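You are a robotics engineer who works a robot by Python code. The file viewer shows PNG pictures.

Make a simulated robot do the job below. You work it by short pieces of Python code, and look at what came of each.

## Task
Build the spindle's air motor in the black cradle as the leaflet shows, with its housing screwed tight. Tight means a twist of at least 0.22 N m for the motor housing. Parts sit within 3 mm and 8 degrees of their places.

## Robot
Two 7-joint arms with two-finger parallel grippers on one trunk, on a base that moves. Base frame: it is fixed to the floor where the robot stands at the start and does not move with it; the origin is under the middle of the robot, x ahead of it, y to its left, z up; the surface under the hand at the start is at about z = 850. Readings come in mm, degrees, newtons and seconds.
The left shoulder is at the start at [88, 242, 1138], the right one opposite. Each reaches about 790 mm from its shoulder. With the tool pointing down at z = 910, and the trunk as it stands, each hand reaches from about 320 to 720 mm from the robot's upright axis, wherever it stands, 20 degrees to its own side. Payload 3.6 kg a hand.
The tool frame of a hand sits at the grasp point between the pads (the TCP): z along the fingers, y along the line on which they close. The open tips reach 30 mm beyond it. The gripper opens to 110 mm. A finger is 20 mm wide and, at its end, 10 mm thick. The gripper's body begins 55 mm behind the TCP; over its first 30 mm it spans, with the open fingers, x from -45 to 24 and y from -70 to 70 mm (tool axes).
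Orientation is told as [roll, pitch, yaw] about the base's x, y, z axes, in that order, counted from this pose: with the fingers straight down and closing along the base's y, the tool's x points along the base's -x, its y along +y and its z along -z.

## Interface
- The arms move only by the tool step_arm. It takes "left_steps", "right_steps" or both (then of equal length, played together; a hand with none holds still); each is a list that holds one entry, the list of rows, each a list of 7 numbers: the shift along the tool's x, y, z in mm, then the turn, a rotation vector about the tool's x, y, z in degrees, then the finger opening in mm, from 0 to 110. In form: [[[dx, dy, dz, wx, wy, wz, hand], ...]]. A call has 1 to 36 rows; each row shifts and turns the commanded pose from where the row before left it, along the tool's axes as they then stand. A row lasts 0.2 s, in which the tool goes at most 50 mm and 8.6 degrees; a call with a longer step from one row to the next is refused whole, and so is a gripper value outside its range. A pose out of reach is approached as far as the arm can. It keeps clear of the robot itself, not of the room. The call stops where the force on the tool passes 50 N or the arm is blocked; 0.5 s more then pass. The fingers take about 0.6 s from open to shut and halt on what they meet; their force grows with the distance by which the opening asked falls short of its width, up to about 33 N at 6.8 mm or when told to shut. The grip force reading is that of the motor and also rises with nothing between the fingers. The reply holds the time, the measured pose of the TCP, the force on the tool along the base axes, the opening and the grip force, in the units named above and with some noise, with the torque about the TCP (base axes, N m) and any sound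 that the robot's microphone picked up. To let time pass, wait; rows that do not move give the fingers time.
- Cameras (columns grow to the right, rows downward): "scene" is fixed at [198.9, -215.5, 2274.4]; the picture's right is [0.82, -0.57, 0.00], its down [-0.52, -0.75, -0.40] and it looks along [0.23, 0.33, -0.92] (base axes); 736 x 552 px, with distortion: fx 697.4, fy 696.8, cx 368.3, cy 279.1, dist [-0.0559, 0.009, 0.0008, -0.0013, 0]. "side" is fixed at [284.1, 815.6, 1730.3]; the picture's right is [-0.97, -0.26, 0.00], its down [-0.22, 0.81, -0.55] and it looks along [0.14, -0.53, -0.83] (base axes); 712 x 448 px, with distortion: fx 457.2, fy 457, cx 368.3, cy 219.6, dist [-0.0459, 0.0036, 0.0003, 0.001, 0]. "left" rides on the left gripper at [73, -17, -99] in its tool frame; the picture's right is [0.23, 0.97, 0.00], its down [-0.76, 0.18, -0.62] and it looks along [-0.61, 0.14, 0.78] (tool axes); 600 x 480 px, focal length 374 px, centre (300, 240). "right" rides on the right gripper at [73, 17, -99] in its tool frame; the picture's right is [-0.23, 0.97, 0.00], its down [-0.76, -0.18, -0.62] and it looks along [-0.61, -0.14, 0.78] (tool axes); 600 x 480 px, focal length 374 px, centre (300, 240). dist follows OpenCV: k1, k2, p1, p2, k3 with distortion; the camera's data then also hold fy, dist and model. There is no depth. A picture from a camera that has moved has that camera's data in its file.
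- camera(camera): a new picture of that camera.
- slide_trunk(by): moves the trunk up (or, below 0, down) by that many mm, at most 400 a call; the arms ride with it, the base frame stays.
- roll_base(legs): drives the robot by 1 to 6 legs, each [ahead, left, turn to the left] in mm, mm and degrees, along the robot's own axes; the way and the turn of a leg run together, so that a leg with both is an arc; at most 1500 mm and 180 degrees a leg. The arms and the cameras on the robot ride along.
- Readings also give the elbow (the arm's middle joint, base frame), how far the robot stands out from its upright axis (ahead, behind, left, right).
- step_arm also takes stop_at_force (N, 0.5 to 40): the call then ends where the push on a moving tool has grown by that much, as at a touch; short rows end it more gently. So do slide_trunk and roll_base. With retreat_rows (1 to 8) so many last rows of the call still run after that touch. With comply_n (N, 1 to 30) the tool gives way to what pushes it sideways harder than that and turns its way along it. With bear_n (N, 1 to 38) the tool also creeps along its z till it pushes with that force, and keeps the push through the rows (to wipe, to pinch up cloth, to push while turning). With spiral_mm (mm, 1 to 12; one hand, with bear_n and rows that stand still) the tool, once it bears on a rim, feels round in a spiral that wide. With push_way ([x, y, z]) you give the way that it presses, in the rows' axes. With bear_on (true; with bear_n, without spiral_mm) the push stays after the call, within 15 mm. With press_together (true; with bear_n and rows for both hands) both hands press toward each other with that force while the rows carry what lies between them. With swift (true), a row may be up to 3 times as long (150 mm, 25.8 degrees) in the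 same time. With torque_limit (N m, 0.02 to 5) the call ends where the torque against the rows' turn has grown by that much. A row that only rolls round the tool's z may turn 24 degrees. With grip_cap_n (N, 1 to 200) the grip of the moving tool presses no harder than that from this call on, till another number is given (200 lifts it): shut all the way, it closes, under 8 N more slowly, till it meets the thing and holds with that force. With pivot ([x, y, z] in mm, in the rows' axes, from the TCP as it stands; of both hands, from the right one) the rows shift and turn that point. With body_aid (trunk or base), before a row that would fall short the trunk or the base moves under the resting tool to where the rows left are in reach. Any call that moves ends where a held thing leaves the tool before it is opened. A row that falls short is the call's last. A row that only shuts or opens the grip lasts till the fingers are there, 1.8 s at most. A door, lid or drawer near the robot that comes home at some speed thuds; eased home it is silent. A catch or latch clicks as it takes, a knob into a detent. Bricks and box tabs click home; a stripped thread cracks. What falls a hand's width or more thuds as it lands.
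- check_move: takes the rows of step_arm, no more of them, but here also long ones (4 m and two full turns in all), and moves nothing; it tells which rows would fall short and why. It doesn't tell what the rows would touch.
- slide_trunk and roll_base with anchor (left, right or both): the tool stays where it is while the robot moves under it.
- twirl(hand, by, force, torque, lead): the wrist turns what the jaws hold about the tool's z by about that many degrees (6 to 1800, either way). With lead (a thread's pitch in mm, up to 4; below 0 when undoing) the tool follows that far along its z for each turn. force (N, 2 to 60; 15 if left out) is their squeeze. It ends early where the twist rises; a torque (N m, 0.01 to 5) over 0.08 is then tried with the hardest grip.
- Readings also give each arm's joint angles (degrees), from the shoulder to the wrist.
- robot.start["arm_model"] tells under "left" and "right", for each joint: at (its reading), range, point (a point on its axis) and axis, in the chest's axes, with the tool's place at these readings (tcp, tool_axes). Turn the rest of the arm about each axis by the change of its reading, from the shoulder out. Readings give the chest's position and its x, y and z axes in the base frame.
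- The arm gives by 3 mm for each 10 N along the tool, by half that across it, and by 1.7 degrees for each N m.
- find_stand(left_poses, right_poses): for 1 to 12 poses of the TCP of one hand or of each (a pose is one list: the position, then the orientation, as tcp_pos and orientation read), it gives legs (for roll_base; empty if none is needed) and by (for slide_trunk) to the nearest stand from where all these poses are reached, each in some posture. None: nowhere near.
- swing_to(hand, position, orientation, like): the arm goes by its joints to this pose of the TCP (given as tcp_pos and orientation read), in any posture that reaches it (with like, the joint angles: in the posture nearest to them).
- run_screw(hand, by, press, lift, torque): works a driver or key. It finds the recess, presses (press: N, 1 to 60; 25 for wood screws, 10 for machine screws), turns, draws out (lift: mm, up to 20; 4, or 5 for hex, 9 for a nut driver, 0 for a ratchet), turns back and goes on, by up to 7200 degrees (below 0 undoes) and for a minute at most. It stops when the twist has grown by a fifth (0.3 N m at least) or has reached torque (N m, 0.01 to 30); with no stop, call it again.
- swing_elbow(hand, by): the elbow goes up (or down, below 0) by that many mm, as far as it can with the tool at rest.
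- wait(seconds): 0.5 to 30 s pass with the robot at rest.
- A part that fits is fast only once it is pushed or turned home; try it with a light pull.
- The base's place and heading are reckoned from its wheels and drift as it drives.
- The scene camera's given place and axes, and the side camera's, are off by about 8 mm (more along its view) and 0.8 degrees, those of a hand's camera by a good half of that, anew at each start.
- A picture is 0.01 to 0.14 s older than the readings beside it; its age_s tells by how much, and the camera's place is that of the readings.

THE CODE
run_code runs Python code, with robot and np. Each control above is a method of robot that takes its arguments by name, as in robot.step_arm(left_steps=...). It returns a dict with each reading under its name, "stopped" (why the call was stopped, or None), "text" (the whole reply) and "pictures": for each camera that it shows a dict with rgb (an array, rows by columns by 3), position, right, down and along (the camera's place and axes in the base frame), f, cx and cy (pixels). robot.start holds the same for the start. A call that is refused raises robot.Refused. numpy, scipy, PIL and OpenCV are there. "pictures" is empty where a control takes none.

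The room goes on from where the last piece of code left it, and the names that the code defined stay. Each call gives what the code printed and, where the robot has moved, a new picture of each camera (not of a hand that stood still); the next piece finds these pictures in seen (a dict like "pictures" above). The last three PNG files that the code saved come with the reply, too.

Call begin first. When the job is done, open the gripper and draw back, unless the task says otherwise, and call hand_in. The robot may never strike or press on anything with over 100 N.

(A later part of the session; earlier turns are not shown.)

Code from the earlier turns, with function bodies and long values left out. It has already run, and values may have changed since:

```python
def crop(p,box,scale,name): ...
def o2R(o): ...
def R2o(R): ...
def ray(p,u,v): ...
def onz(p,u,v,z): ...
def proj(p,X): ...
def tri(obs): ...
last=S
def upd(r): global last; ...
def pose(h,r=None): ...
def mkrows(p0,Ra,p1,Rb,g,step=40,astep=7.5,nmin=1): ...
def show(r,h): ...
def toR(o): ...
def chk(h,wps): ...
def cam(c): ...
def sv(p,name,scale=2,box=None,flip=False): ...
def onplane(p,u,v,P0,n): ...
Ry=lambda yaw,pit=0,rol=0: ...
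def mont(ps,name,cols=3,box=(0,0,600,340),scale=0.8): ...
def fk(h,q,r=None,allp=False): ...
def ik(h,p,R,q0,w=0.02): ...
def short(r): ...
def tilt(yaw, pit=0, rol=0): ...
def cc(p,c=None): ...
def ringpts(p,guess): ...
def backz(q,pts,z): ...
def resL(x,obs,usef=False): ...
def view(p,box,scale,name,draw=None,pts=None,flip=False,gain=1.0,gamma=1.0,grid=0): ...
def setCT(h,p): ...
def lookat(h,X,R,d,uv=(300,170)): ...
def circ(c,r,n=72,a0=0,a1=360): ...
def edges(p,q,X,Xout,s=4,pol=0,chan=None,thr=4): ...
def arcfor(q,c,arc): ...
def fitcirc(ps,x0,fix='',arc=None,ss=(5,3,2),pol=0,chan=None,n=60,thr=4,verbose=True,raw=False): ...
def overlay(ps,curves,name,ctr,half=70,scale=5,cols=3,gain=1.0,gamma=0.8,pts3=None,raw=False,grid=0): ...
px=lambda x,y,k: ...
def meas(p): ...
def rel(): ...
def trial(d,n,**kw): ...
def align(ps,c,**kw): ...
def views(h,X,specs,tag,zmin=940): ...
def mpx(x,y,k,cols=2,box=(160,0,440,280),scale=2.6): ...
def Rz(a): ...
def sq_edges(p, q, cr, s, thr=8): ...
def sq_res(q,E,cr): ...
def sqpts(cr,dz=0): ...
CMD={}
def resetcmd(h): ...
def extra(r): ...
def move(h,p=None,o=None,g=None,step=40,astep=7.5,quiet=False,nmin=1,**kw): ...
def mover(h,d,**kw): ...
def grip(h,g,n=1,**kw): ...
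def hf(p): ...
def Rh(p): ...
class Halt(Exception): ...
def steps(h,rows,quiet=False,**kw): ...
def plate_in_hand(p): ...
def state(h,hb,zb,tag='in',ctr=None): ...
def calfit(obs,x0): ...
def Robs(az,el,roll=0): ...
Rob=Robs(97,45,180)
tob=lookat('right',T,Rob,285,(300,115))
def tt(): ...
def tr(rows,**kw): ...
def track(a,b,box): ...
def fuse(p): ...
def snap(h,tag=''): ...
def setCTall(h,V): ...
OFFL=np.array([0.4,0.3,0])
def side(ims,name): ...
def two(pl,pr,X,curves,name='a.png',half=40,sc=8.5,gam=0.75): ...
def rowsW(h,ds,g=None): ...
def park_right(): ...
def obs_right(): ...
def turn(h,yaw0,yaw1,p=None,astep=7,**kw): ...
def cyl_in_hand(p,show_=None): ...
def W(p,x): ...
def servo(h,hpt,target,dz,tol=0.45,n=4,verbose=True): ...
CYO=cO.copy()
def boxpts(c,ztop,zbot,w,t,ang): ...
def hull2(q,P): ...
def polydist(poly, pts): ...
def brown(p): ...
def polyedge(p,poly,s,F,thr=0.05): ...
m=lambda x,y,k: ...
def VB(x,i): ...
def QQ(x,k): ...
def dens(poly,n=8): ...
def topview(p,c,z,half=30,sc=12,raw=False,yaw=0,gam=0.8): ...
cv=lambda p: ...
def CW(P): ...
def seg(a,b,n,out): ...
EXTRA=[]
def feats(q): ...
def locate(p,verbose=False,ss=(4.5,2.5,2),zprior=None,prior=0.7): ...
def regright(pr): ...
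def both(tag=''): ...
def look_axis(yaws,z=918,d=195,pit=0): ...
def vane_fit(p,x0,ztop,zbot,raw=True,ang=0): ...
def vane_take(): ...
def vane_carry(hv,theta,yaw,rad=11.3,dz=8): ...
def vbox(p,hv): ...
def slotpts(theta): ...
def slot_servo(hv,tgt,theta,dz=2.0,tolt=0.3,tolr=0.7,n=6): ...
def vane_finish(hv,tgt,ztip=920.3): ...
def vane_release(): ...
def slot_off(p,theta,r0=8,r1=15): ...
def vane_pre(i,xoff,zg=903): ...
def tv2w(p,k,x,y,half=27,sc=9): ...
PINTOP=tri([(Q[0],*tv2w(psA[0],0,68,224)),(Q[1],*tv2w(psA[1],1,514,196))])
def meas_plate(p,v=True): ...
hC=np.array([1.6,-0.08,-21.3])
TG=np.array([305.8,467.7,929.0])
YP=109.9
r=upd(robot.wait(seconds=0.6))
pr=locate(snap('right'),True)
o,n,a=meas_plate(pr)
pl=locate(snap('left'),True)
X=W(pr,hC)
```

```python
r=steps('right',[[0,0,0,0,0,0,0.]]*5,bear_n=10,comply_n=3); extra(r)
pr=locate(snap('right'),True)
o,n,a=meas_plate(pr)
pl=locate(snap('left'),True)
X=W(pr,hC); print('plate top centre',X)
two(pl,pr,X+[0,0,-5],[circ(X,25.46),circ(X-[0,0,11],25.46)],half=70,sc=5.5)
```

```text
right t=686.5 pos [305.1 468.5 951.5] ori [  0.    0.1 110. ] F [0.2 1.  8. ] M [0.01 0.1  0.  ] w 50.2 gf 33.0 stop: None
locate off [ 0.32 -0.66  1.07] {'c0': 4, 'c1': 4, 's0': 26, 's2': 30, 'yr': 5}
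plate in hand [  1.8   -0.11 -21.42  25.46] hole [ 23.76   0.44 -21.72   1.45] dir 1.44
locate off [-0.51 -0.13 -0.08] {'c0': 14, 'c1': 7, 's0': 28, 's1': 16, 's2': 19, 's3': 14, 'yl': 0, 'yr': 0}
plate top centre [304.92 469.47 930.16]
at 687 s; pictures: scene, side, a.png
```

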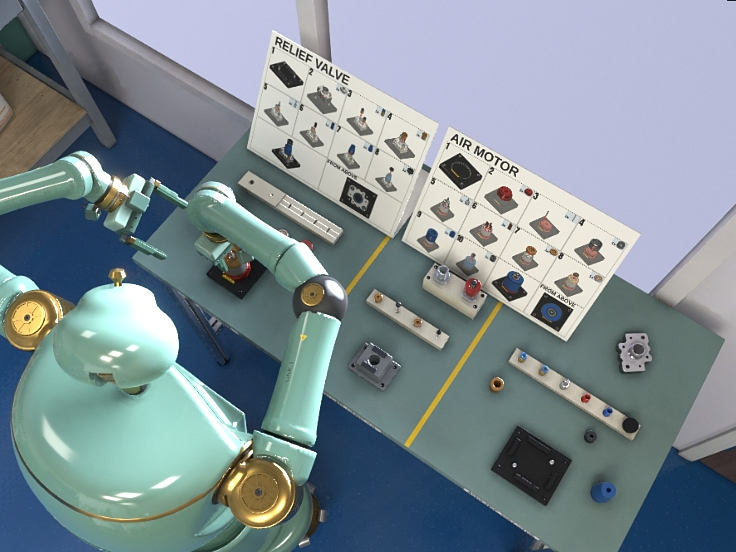

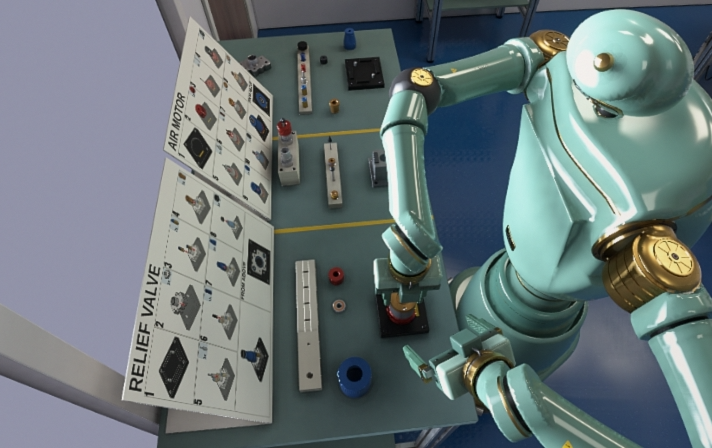

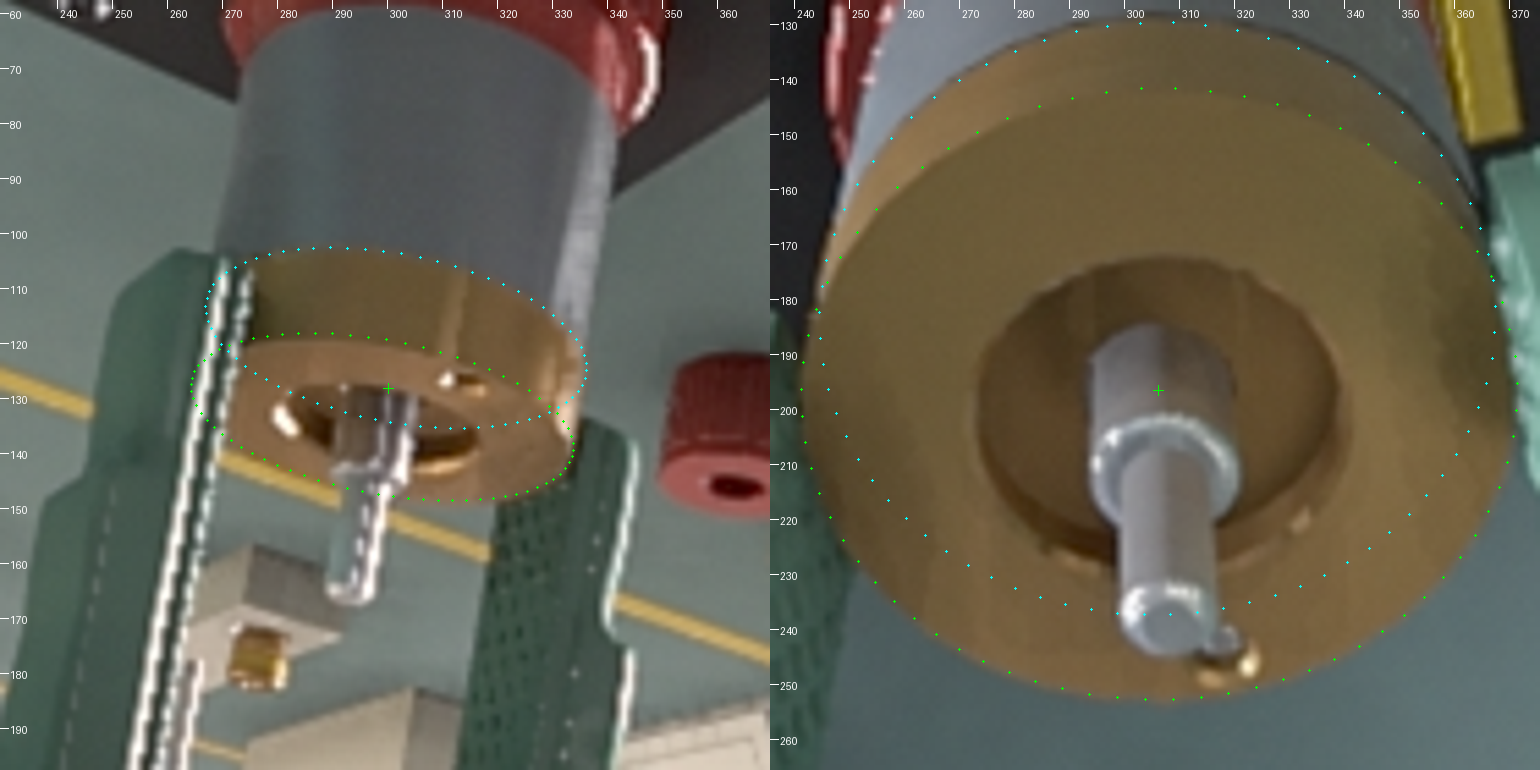

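```python
r=grip('right',66,n=2)
r=mover('right',[0,0,45],step=8)
EXTRA.clear()
pr=locate(snap('right'),True); pl=locate(snap('left'),True)
FO=fitcirc([pr,pl],[305.4,467.8,930,25.46],ss=(3,2))
FP=fitcirc([pr],[305.4,467.8,FO[2],13.1],fix='z',ss=(3,2))
two(pl,pr,FO[:3],[circ(FO,FO[3]),circ(FP,FP[3])],half=70,sc=5.5)
```

```text
right t=688.6 pos [305.  468.5 951.2] ori [  0.    0.3 110. ] F [0.  0.3 0.1] M [ 0.02 -0.01  0.  ] w 66.3 gf 0.1 stop: None
right t=690.2 pos [306.2 467.3 992.6] ori [  0.    0.2 110. ] F [-0.3  0.5  0. ] M [-0.01  0.   -0.02] w 66.3 gf 0.1 stop: None
locate off [ 0.08 -0.3   0.55] {'s0': 33, 's1': 11, 's2': 30, 'yo': 0, 'yr': 3}
locate off [-0.39 -0.17 -0.06] {'s0': 30, 's1': 16, 's2': 19, 's3': 14, 'yl': 0, 'yo': 0}
circle [305.31 468.92 930.76  25.47] n [52, 53] mad 0.14
circle [305.23 468.36 930.76  13.1 ] n [53] mad 0.07
at 691 s; pictures: scene, right, side, a.png
```

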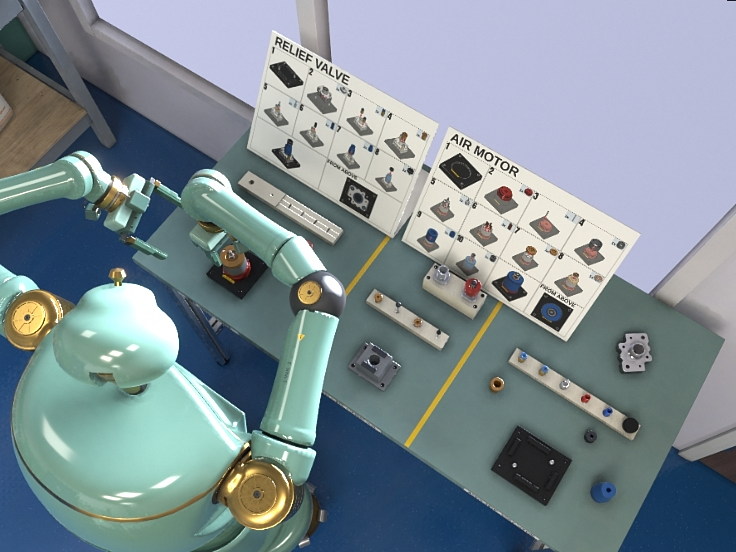

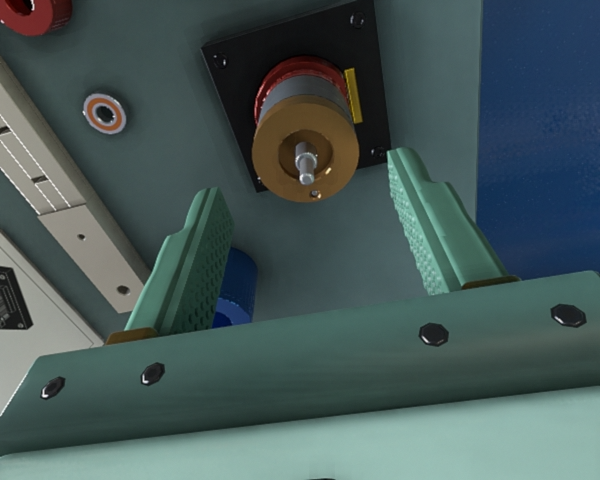

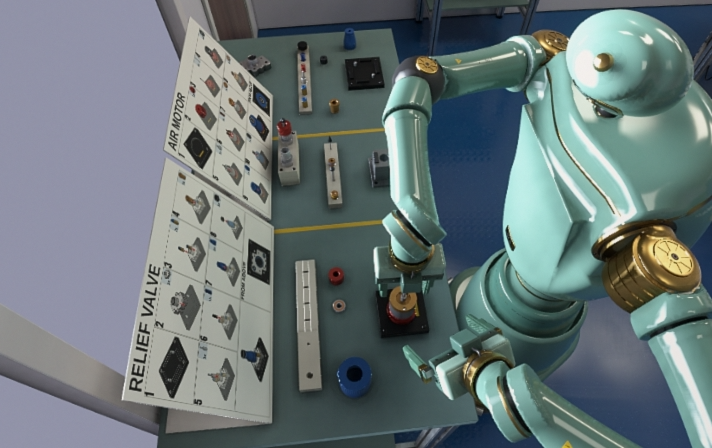

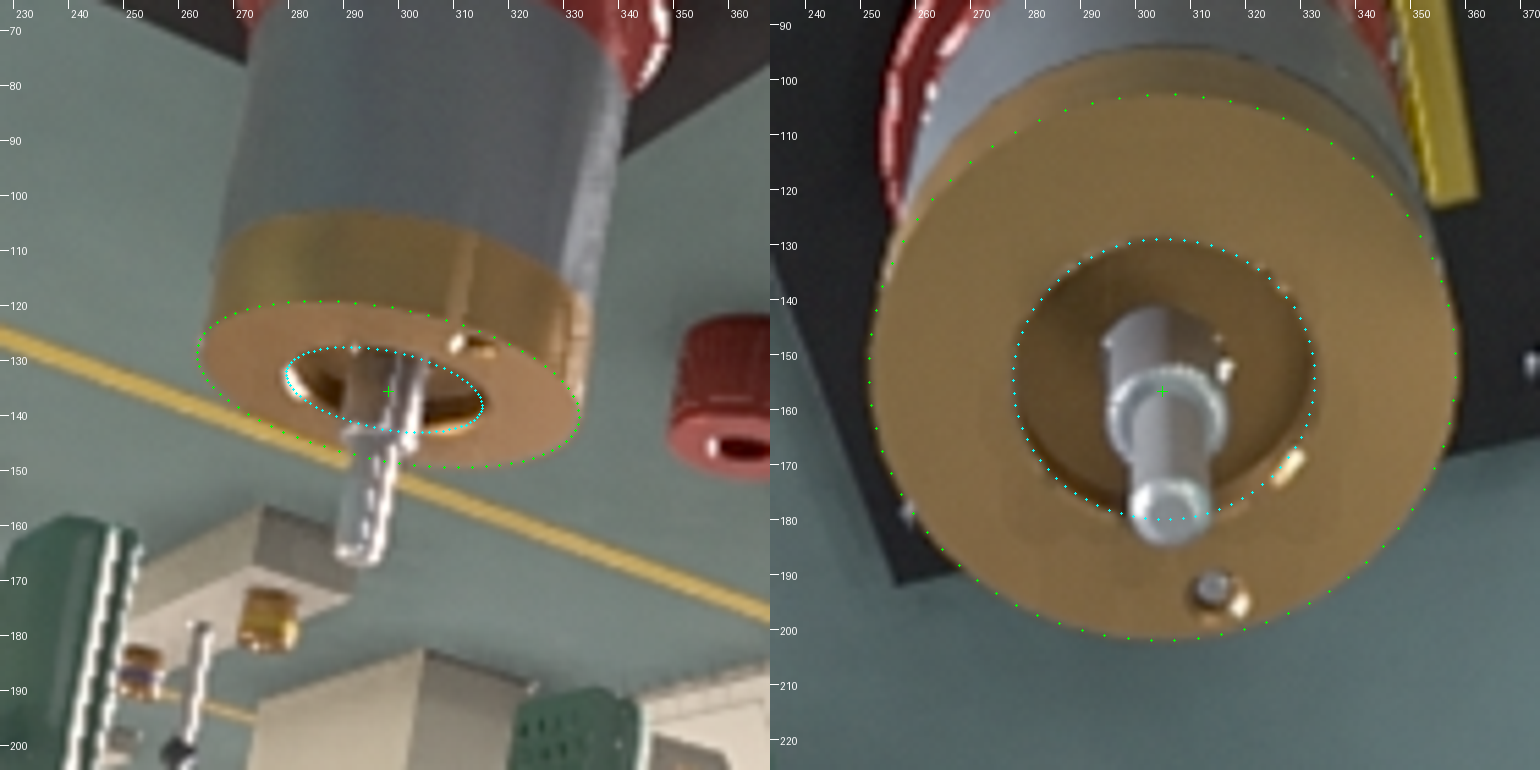

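```python
r=mover('right',[0,0,45],step=20,quiet=True)
r=move('right',[400,220,1060],tilt(97,-25),g=110,quiet=True); show(r,'right')
r=move('left',[270,540,1050],Ry(-20),g=70,quiet=True); show(r,'left')
B0=np.array([431.2,488.8,858.3])
pb=views('left',B0,[(Ry(10),200,(300,150)),(Ry(-70),200,(300,150))],'brg',zmin=925)
bO=fitcirc(pb,[*B0,13.0],ss=(5,3,2))
overlay(pb,[circ(bO,bO[3]),circ(bO,5),circ([bO[0],bO[1],850.5],bO[3])],'a.png',bO,half=45,scale=9)
mont(pb,'b.png',cols=2,scale=1.2)
```

```text
right t=694.2 pos [ 400.3  220.6 1058.8] ori [  0.2 -25.4  96.7] F [-0.4 -0.6  0.6] M [-0.01 -0.02  0.  ] w 109.8 gf 0.1 stop: None
left t=696.4 pos [ 269.5  540.  1049.9] ori [  0.4  -0.1 -20.2] F [-0.4 -0.3 -0.2] M [-0.01  0.   -0.02] w 69.9 gf 0.1 stop: None
left t=701.7 pos [432.  492.5 929.9] ori [  0.2  -0.1 -70. ] F [ 0.2 -0.6 -0.4] M [-0.02  0.01  0.01] w 69.9 gf 0.0 stop: None
[100.3, 27.2, -92.1, 86.1, 122.9, -105.9, 0.7]
circle [431.91 488.3  855.94  13.14] n [60, 60] mad 0.24
at 702 s; pictures: scene, right, left, side, a.png, b.png
```

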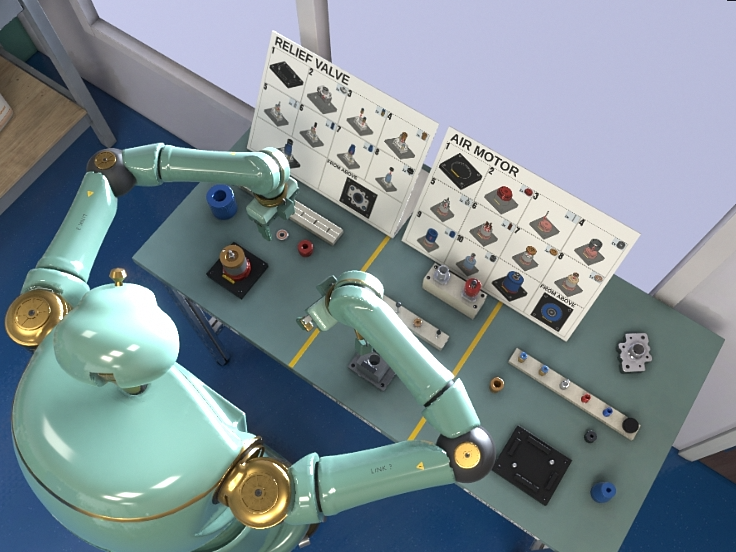

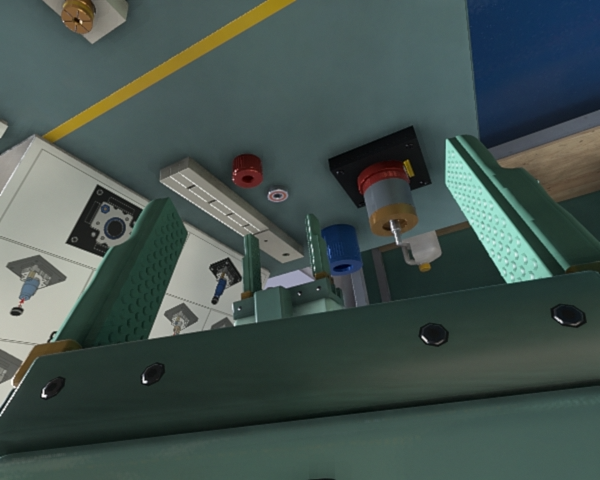

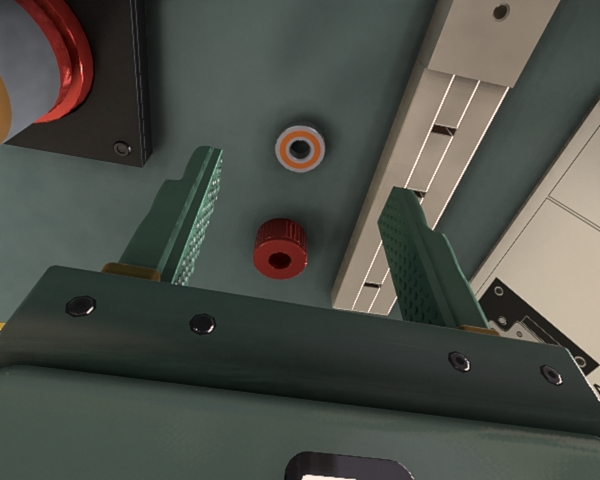

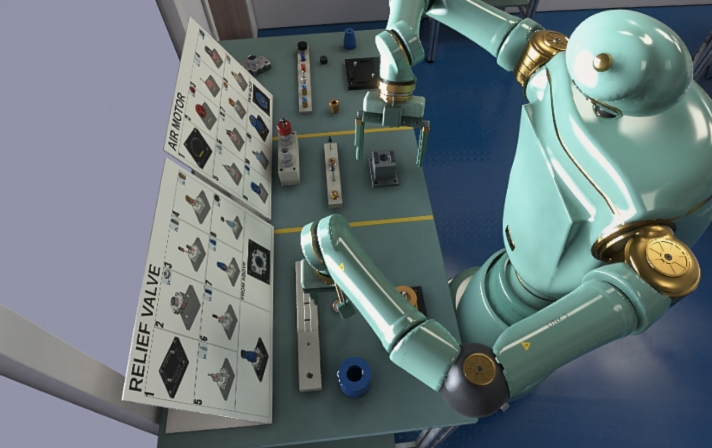

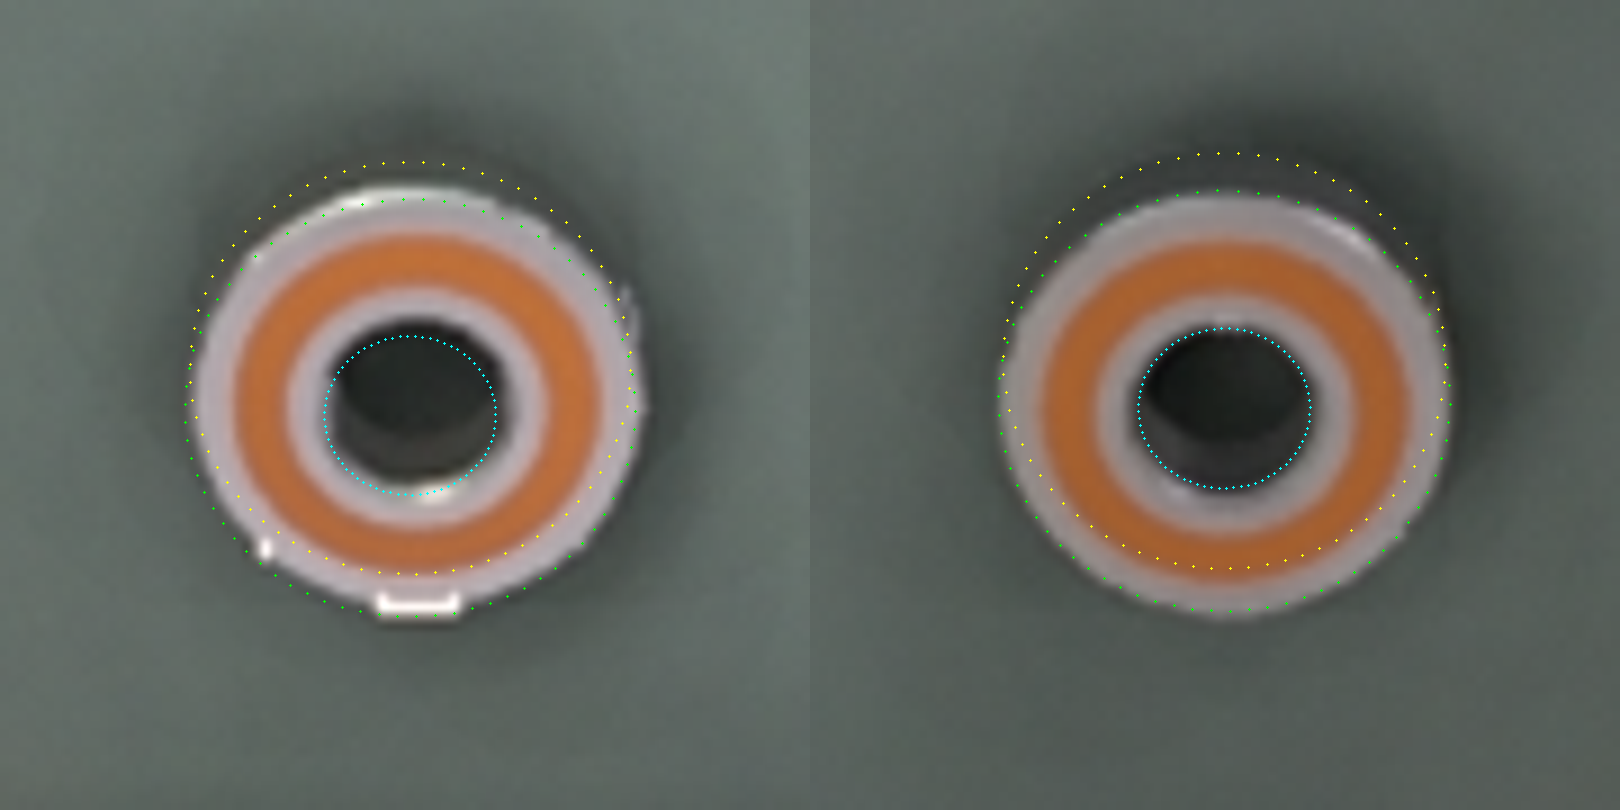

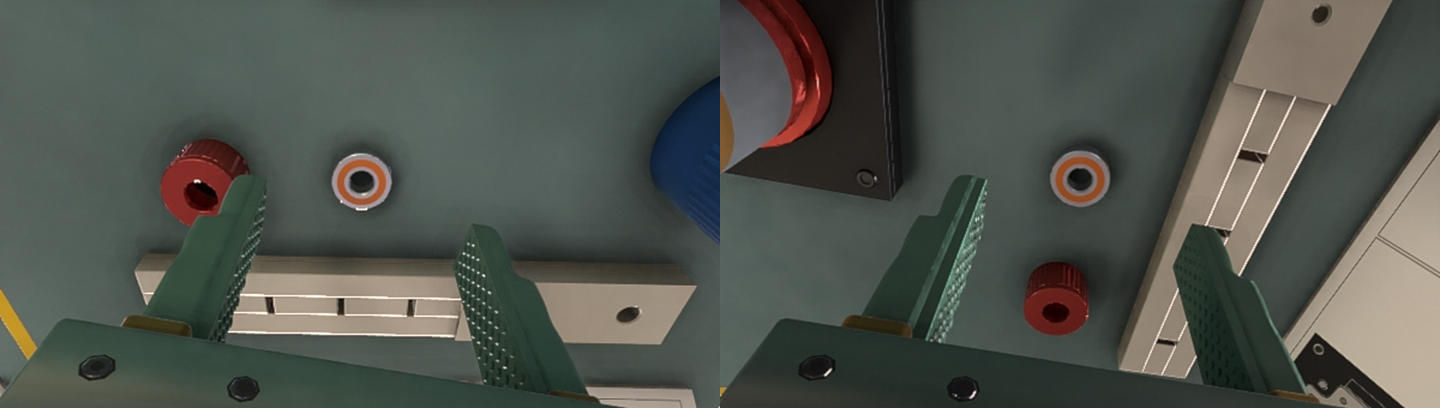

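```python
pb2=[locate(p,True) for p in pb[1:]]
bS=fitcirc(pb,[431.9,488.3,857.5,10.7],ss=(2,1.5),chan=(1,0,-1),pol=-1)
q=cc(pb[1])
for uv in [(420,70),(380,170),(335,275)]: 
    e=onz(q,*uv,851); print(e,np.hypot(*(e[:2]-bS[:2])))
YB=-50
tB=np.r_[bS[:2],0]-Rz(YB)@np.r_[OFFL[:2],0]
r=move('left',[tB[0],tB[1],905],Ry(YB),g=44,step=15)
p=snap('left'); q=hf(p)
c=fitcirc([q],[0.4,0.3,857.5-p['tcp'][2],10.7],fix='z',raw=True,ss=(4,2,1.5),chan=(1,0,-1),pol=-1)
print(W(p,c))
overlay([q],[circ(c,c[3])],'b.png',c,half=100,scale=4,raw=True)
```

```text
locate off [-0.21  0.52 -0.34] {'s3': 25}
circle [431.96 488.18 856.47  10.54] n [39, 60] mad 0.11
[458.46 551.01 851.  ] 68.19335940367779
[477.67 500.65 851.  ] 47.37753001509735
[505.79 421.19 851.  ] 99.6923951991183
left t=702.7 pos [431.4 487.1 904.3] ori [  0.1   0.  -50. ] F [-0.3  0.1  0.3] M [-0.01 -0.02  0.02] w 44.1 gf 0.1 stop: None
circle [  0.53   1.79 -47.96  10.48] n [60] mad 0.04
[432.24 488.68 857.5 ]
at 703 s; pictures: scene, left, side, b.png
```

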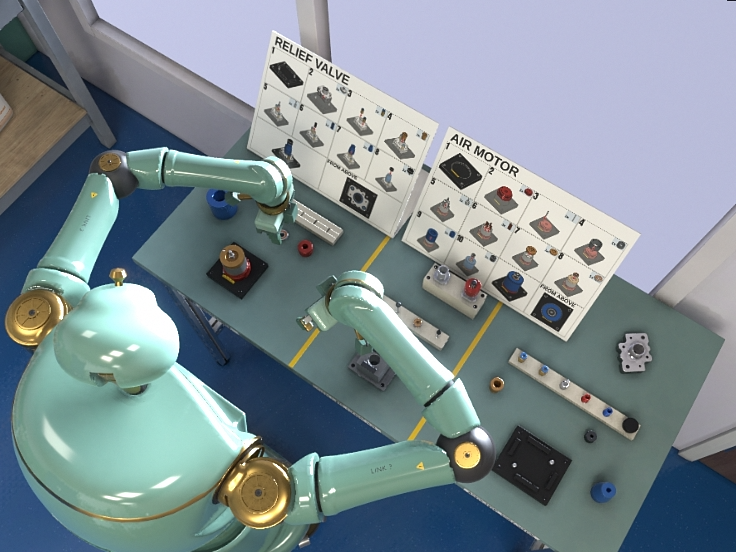

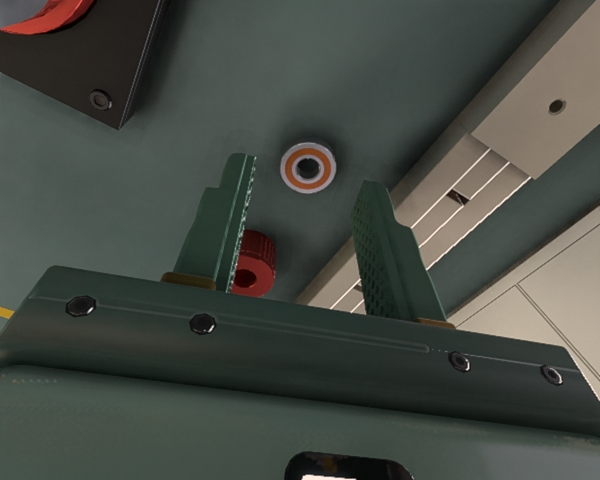

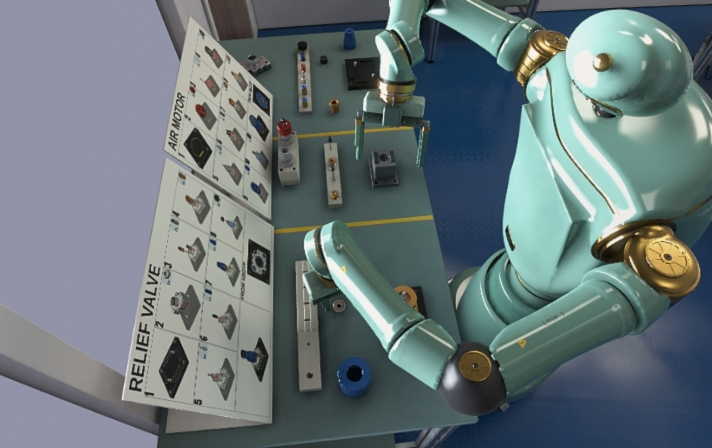

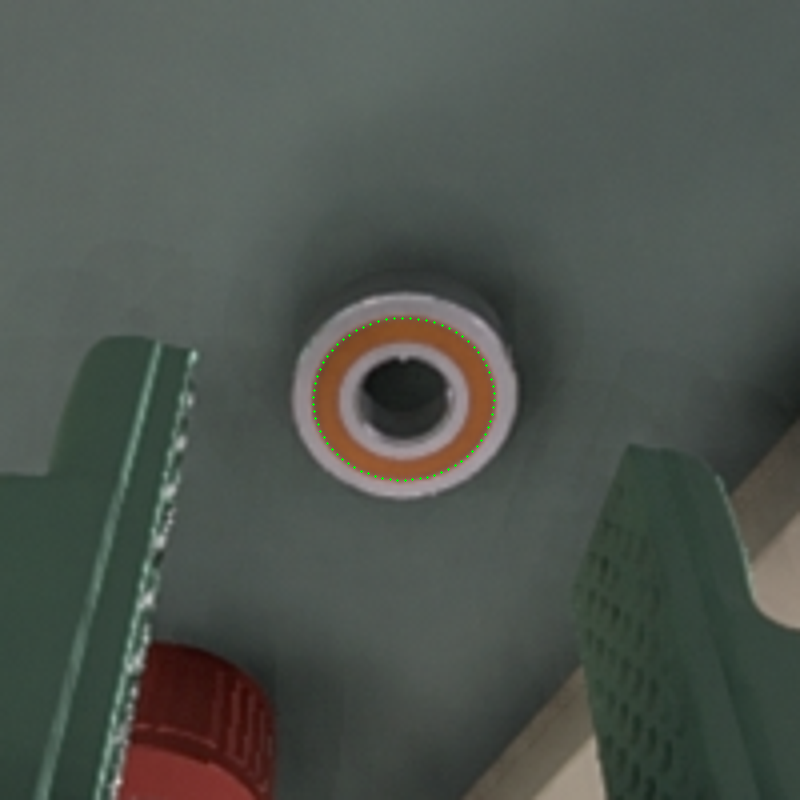

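```python
d=Rz(YB)@np.array([0.0,1.3,0])
r=mover('left',[d[0],d[1],-15],g=40,step=8,quiet=True)
r=move('left',[CMD['left'][0][0],CMD['left'][0][1],882.7],step=2,stop_at_force=4)
p=snap('left'); q=hf(p); print(p['tcp'])
c=fitcirc([q],[0.4,0.3,857.8-p['tcp'][2],10.5],fix='r',raw=True,ss=(4,2,1.5),chan=(1,0,-1),pol=-1)
c2=fitcirc([q],[*c[:3],13.0],fix='r',raw=True,ss=(2,1.5),pol=-1)
overlay([q],[circ(c,c[3]),circ(c2,13),circ(c2-[0,0,8,0],13)],'b.png',c,half=70,scale=6,raw=True)
```

```text
left t=705.0 pos [432.3 488.9 881.6] ori [  0.    0.  -50.2] F [ 0.1 -0.2  0.4] M [-0.01 -0.01  0.06] w 40.0 gf 0.0 stop: None
[431.97 487.99 881.66]
circle [  0.1    0.99 -24.22  10.5 ] n [60] mad 0.02
circle [ -0.68   0.82 -23.4   13.  ] n [60] mad 0.08
at 706 s; pictures: scene, left, side, b.png
```

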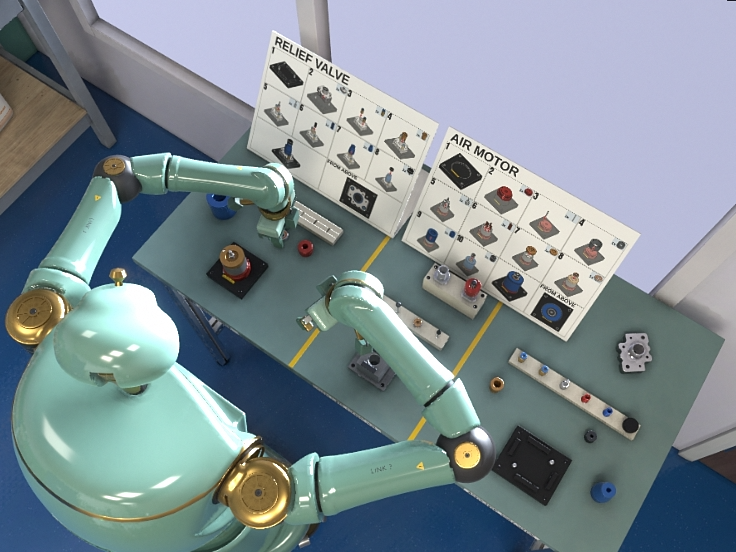

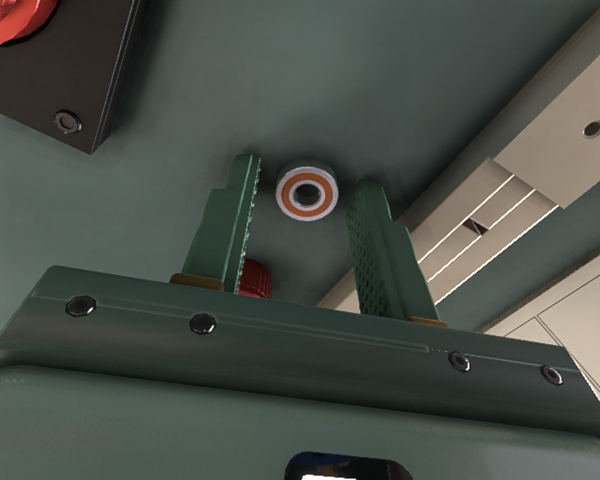

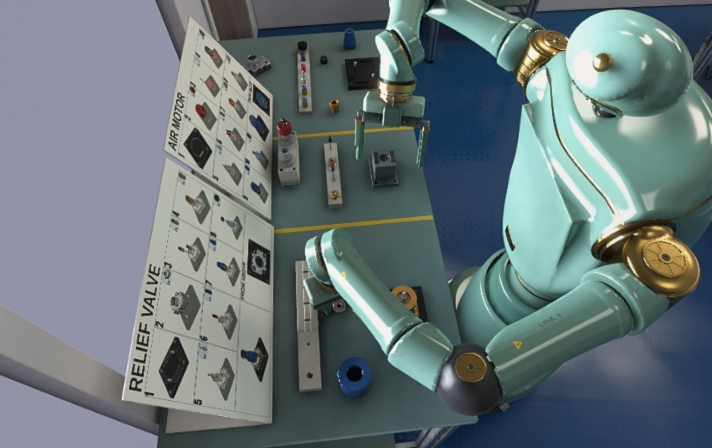

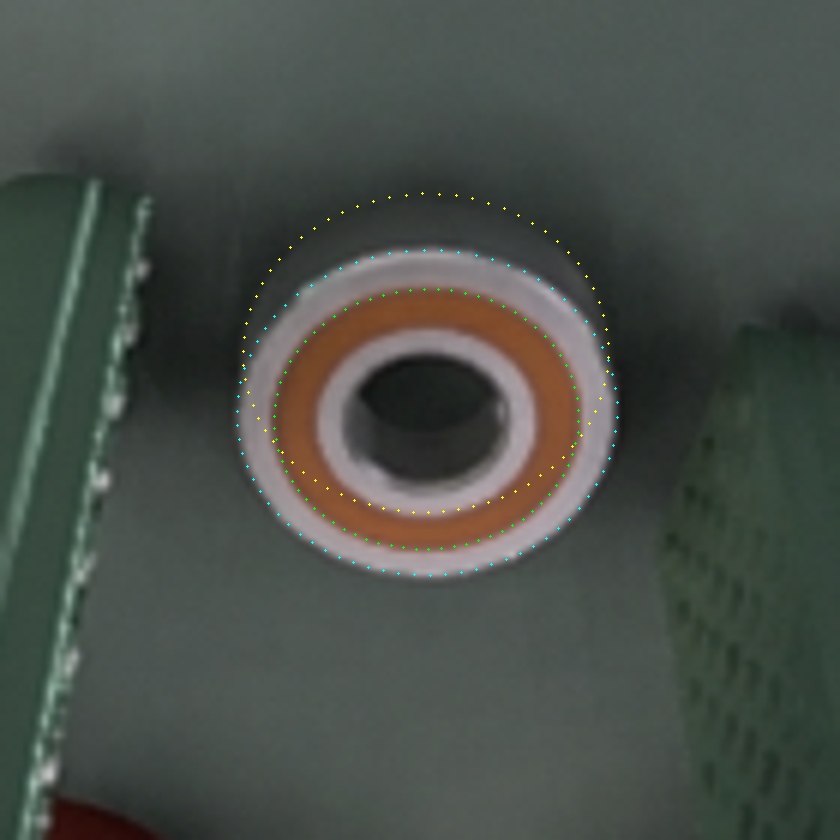

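```python
grip('left',31,quiet=True)
r=grip('left',0,n=2)
r=mover('left',[0,0,15],step=5)
def meas_brg(p,v=True,z0=-24.2):
    q=hf(p)
    c=fitcirc([q],[0.2,0.3,z0,10.5],fix='r',raw=True,ss=(4,2,1.5),chan=(1,0,-1),pol=-1,verbose=False)
    if v: print('bearing in hand',c)
    return c
p=snap('left'); c=meas_brg(p); q=hf(p)
overlay([q],[circ(c,c[3]),circ(c,13),circ(c-[0,0,8,0],13)],'b.png',c,half=70,scale=6,raw=True)
```

```text
left t=706.9 pos [431.6 488.4 881.7] ori [ -0.1   0.1 -50.2] F [0.3 0.4 1.1] M [ 0.02 -0.02 -0.02] w 24.0 gf 33.4 stop: None
left t=707.9 pos [431.4 489.  898.6] ori [ -0.1   0.  -50.2] F [ 0.  -0.8 -0.4] M [0.   0.   0.01] w 24.0 gf 33.3 stop: None
bearing in hand [  0.38   0.51 -24.76  10.5 ]
at 708 s; pictures: scene, left, side, b.png
```

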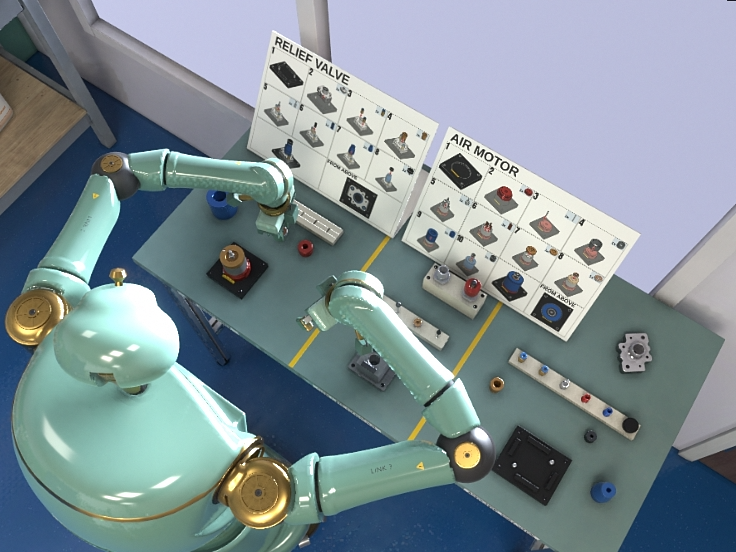

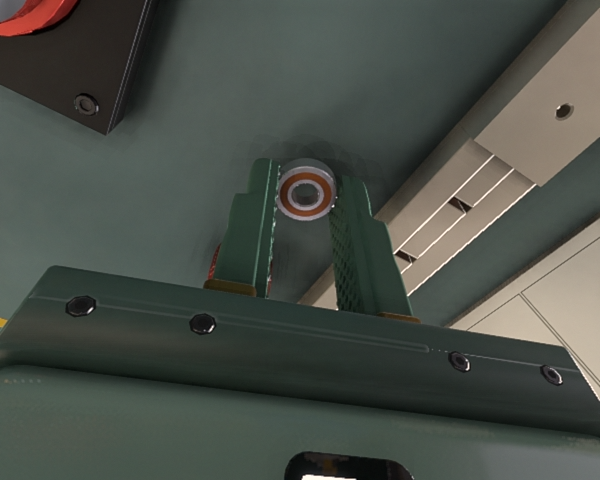

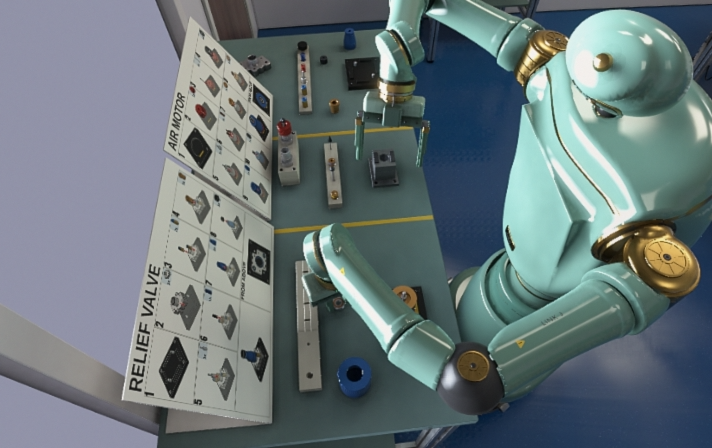

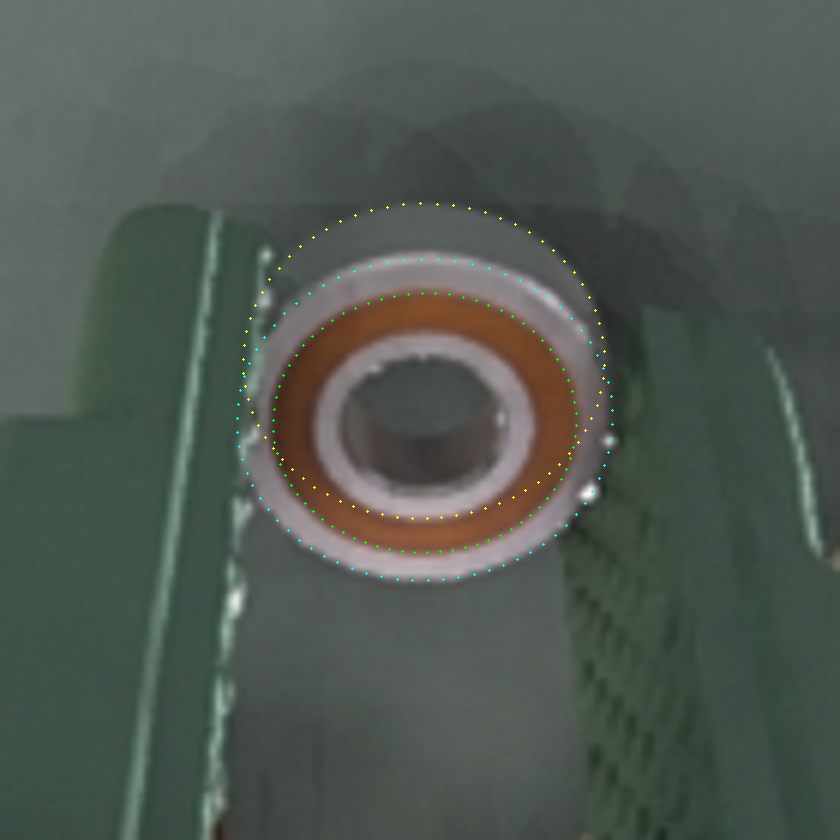

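```python
hB=np.array([0.15,0.55,-24.4])
r=mover('left',[0,0,997-CMD['left'][0][2]],step=12,quiet=True)
TB=np.array([305.5,468.1,933.0])
tg=TB-Rz(YB)@np.r_[hB[:2],0]
r=move('left',[tg[0],tg[1],997],step=12)
print(tob,R2o(Rob))
tob2=np.array(tob)-15*Rob[:,2]-[0,0,8]
r=move('right',tob2,Rob,step=25)
pl,pr=both(); pr=regright(pr)
c=meas_brg(pl); X=W(pl,hB); print(X)
two(pl,pr,X-[0,0,22],[circ(X,13),circ(X-[0,0,8],13),circ([305.5,468.1,953.4],3.2,16),circ([305.5,468.1,930.3],25.46)],half=70,sc=5.5)
```

```text
left t=713.2 pos [305.4 468.3 995.9] ori [  0.    0.  -50.2] F [ 0.3  0.4 -0.7] M [-0.02  0.   -0.01] w 24.0 gf 33.0 stop: None
[ 314.49  339.06 1010.48] [  0. -45.  97.]
right t=714.8 pos [ 315.4  328.3 1011.4] ori [  0.6 -44.9  96.4] F [-0.5  0.2 -0.2] M [0.   0.04 0.02] w 109.8 gf 0.1 stop: None
locate off [0.14 0.24 1.14] {'s0': 20, 's2': 31, 's3': 14, 'yo': 0, 'yr': 0}
bearing in hand [  0.05   0.4  -24.18  10.5 ]
[306.49 467.96 972.1 ]
at 715 s; pictures: scene, right, left, side, a.png
```

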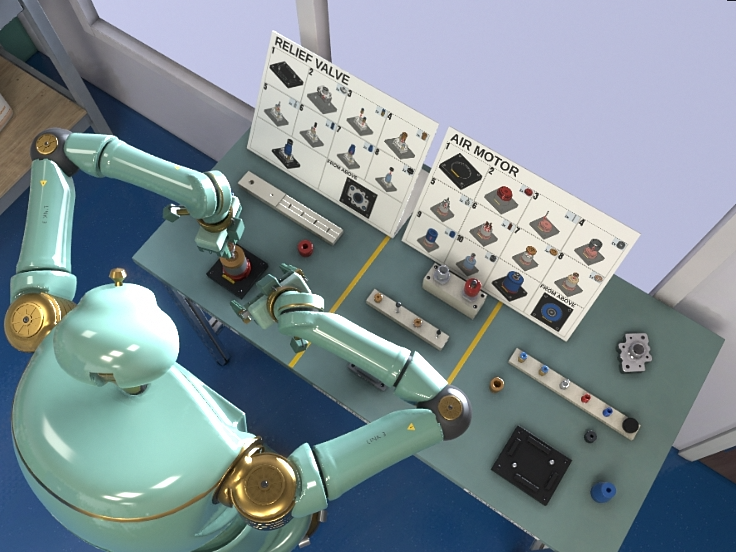

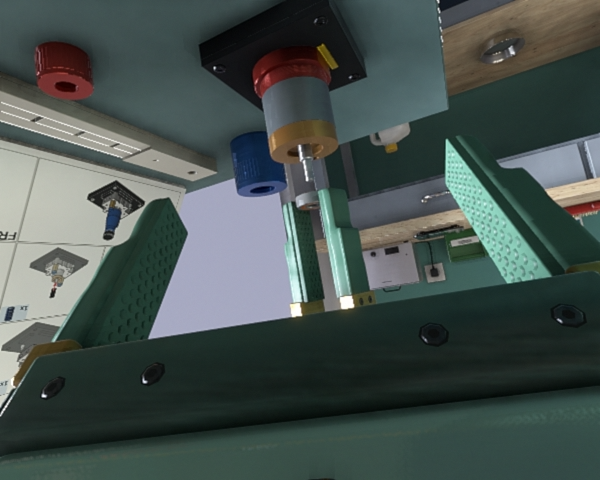

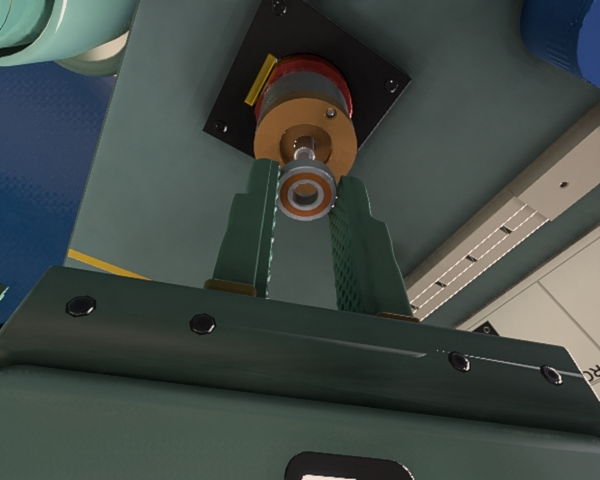

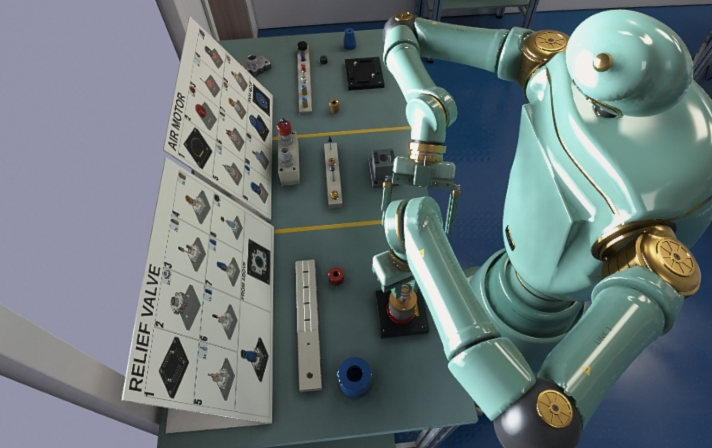

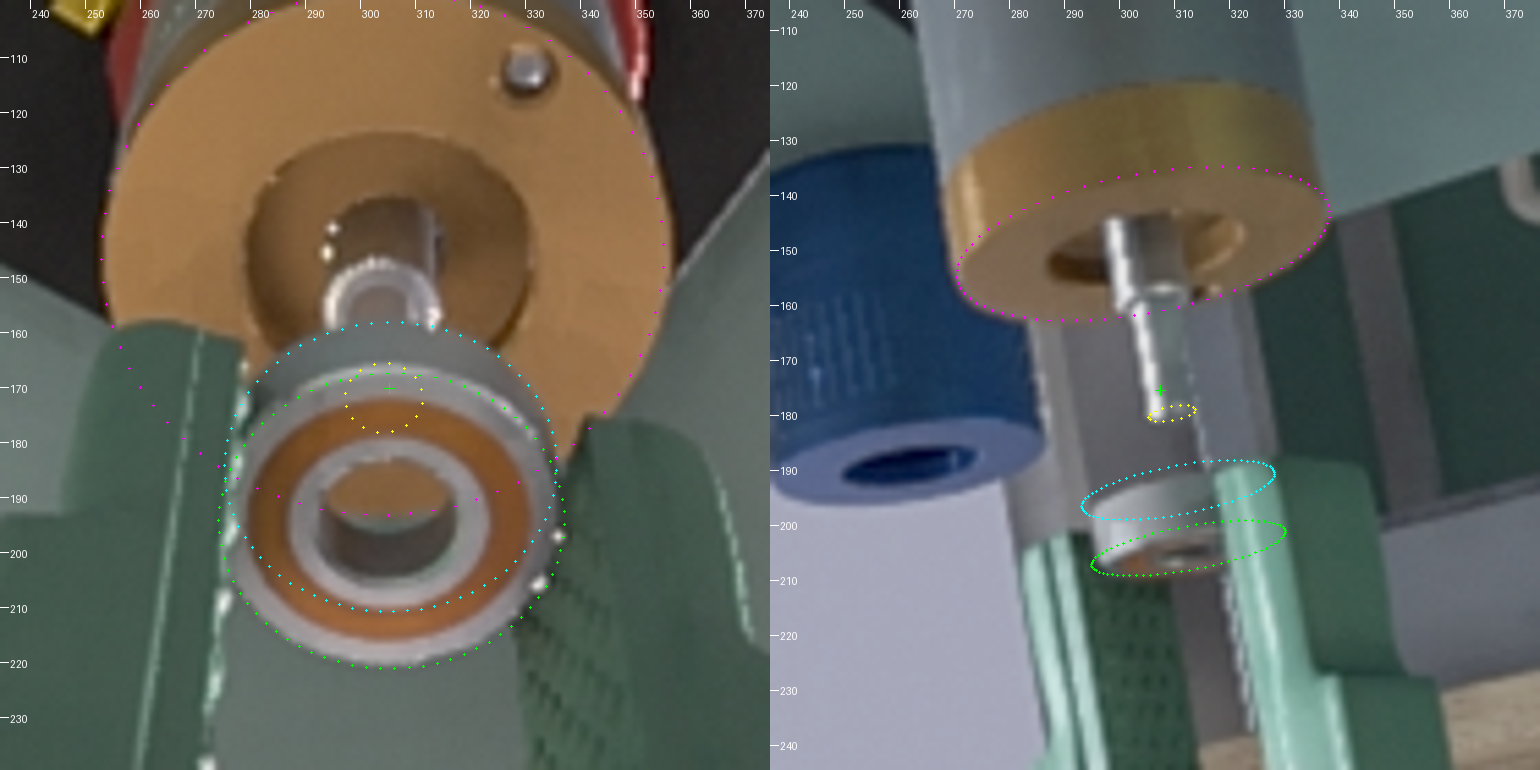

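```python
hB=np.array([0.1,0.45,-24.3])
TB=np.array([305.5,468.0,933.0])
pl,e=servo('left',hB,TB,31.5,tol=0.6)
r=mover('left',[0,0,-15.5],step=2,stop_at_force=3)
pl,e=servo('left',hB,TB,15.8)
pl,pr=both(); pr=regright(pr)
c=meas_brg(pl); X=W(pl,hB); print(X)
two(pl,pr,X-[0,0,6],[circ(X,13),circ(X-[0,0,8],13),circ([305.5,468.1,953.4],3.2,16),circ([305.5,468.1,930.3],25.46)],half=50,sc=7.5)
```

```text
servo err [ 0.88 -0.02  7.67] F [-0.13, 0.25, -0.4]
  servo err [-0.58  0.93  0.7 ] F [0.1, 0.28, 0.01]
  servo err [-0.78 -0.6   0.53] F [-0.52, -0.13, -0.32]
  servo err [-0.58  0.32 -0.36] F [-0.13, 0.3, 0.16]
left t=721.7 pos [305.7 467.7 972. ] ori [ -0.1   0.1 -50.2] F [0.8 0.2 0.2] M [ 0.    0.01 -0.03] w 24.0 gf 32.9 stop: None
  servo err [-0.44  0.16  0.02] F [-0.21, 0.19, -0.54]
  servo err [-0.92 -0.08 -0.03] F [-0.1, 0.38, -0.32]
  servo err [ 0.11 -0.81  0.19] F [0.41, 0.41, -0.04]
  servo err [0.83 0.74 0.34] F [0.01, 0.03, 0.19]
locate off [ 0.38 -0.63  1.19] {'s0': 20, 's2': 33, 's3': 14, 'yo': 0, 'yr': 0}
bearing in hand [  0.1    0.42 -24.27  10.5 ]
[306.47 468.54 949.24]
at 727 s; pictures: scene, left, side, a.png
```

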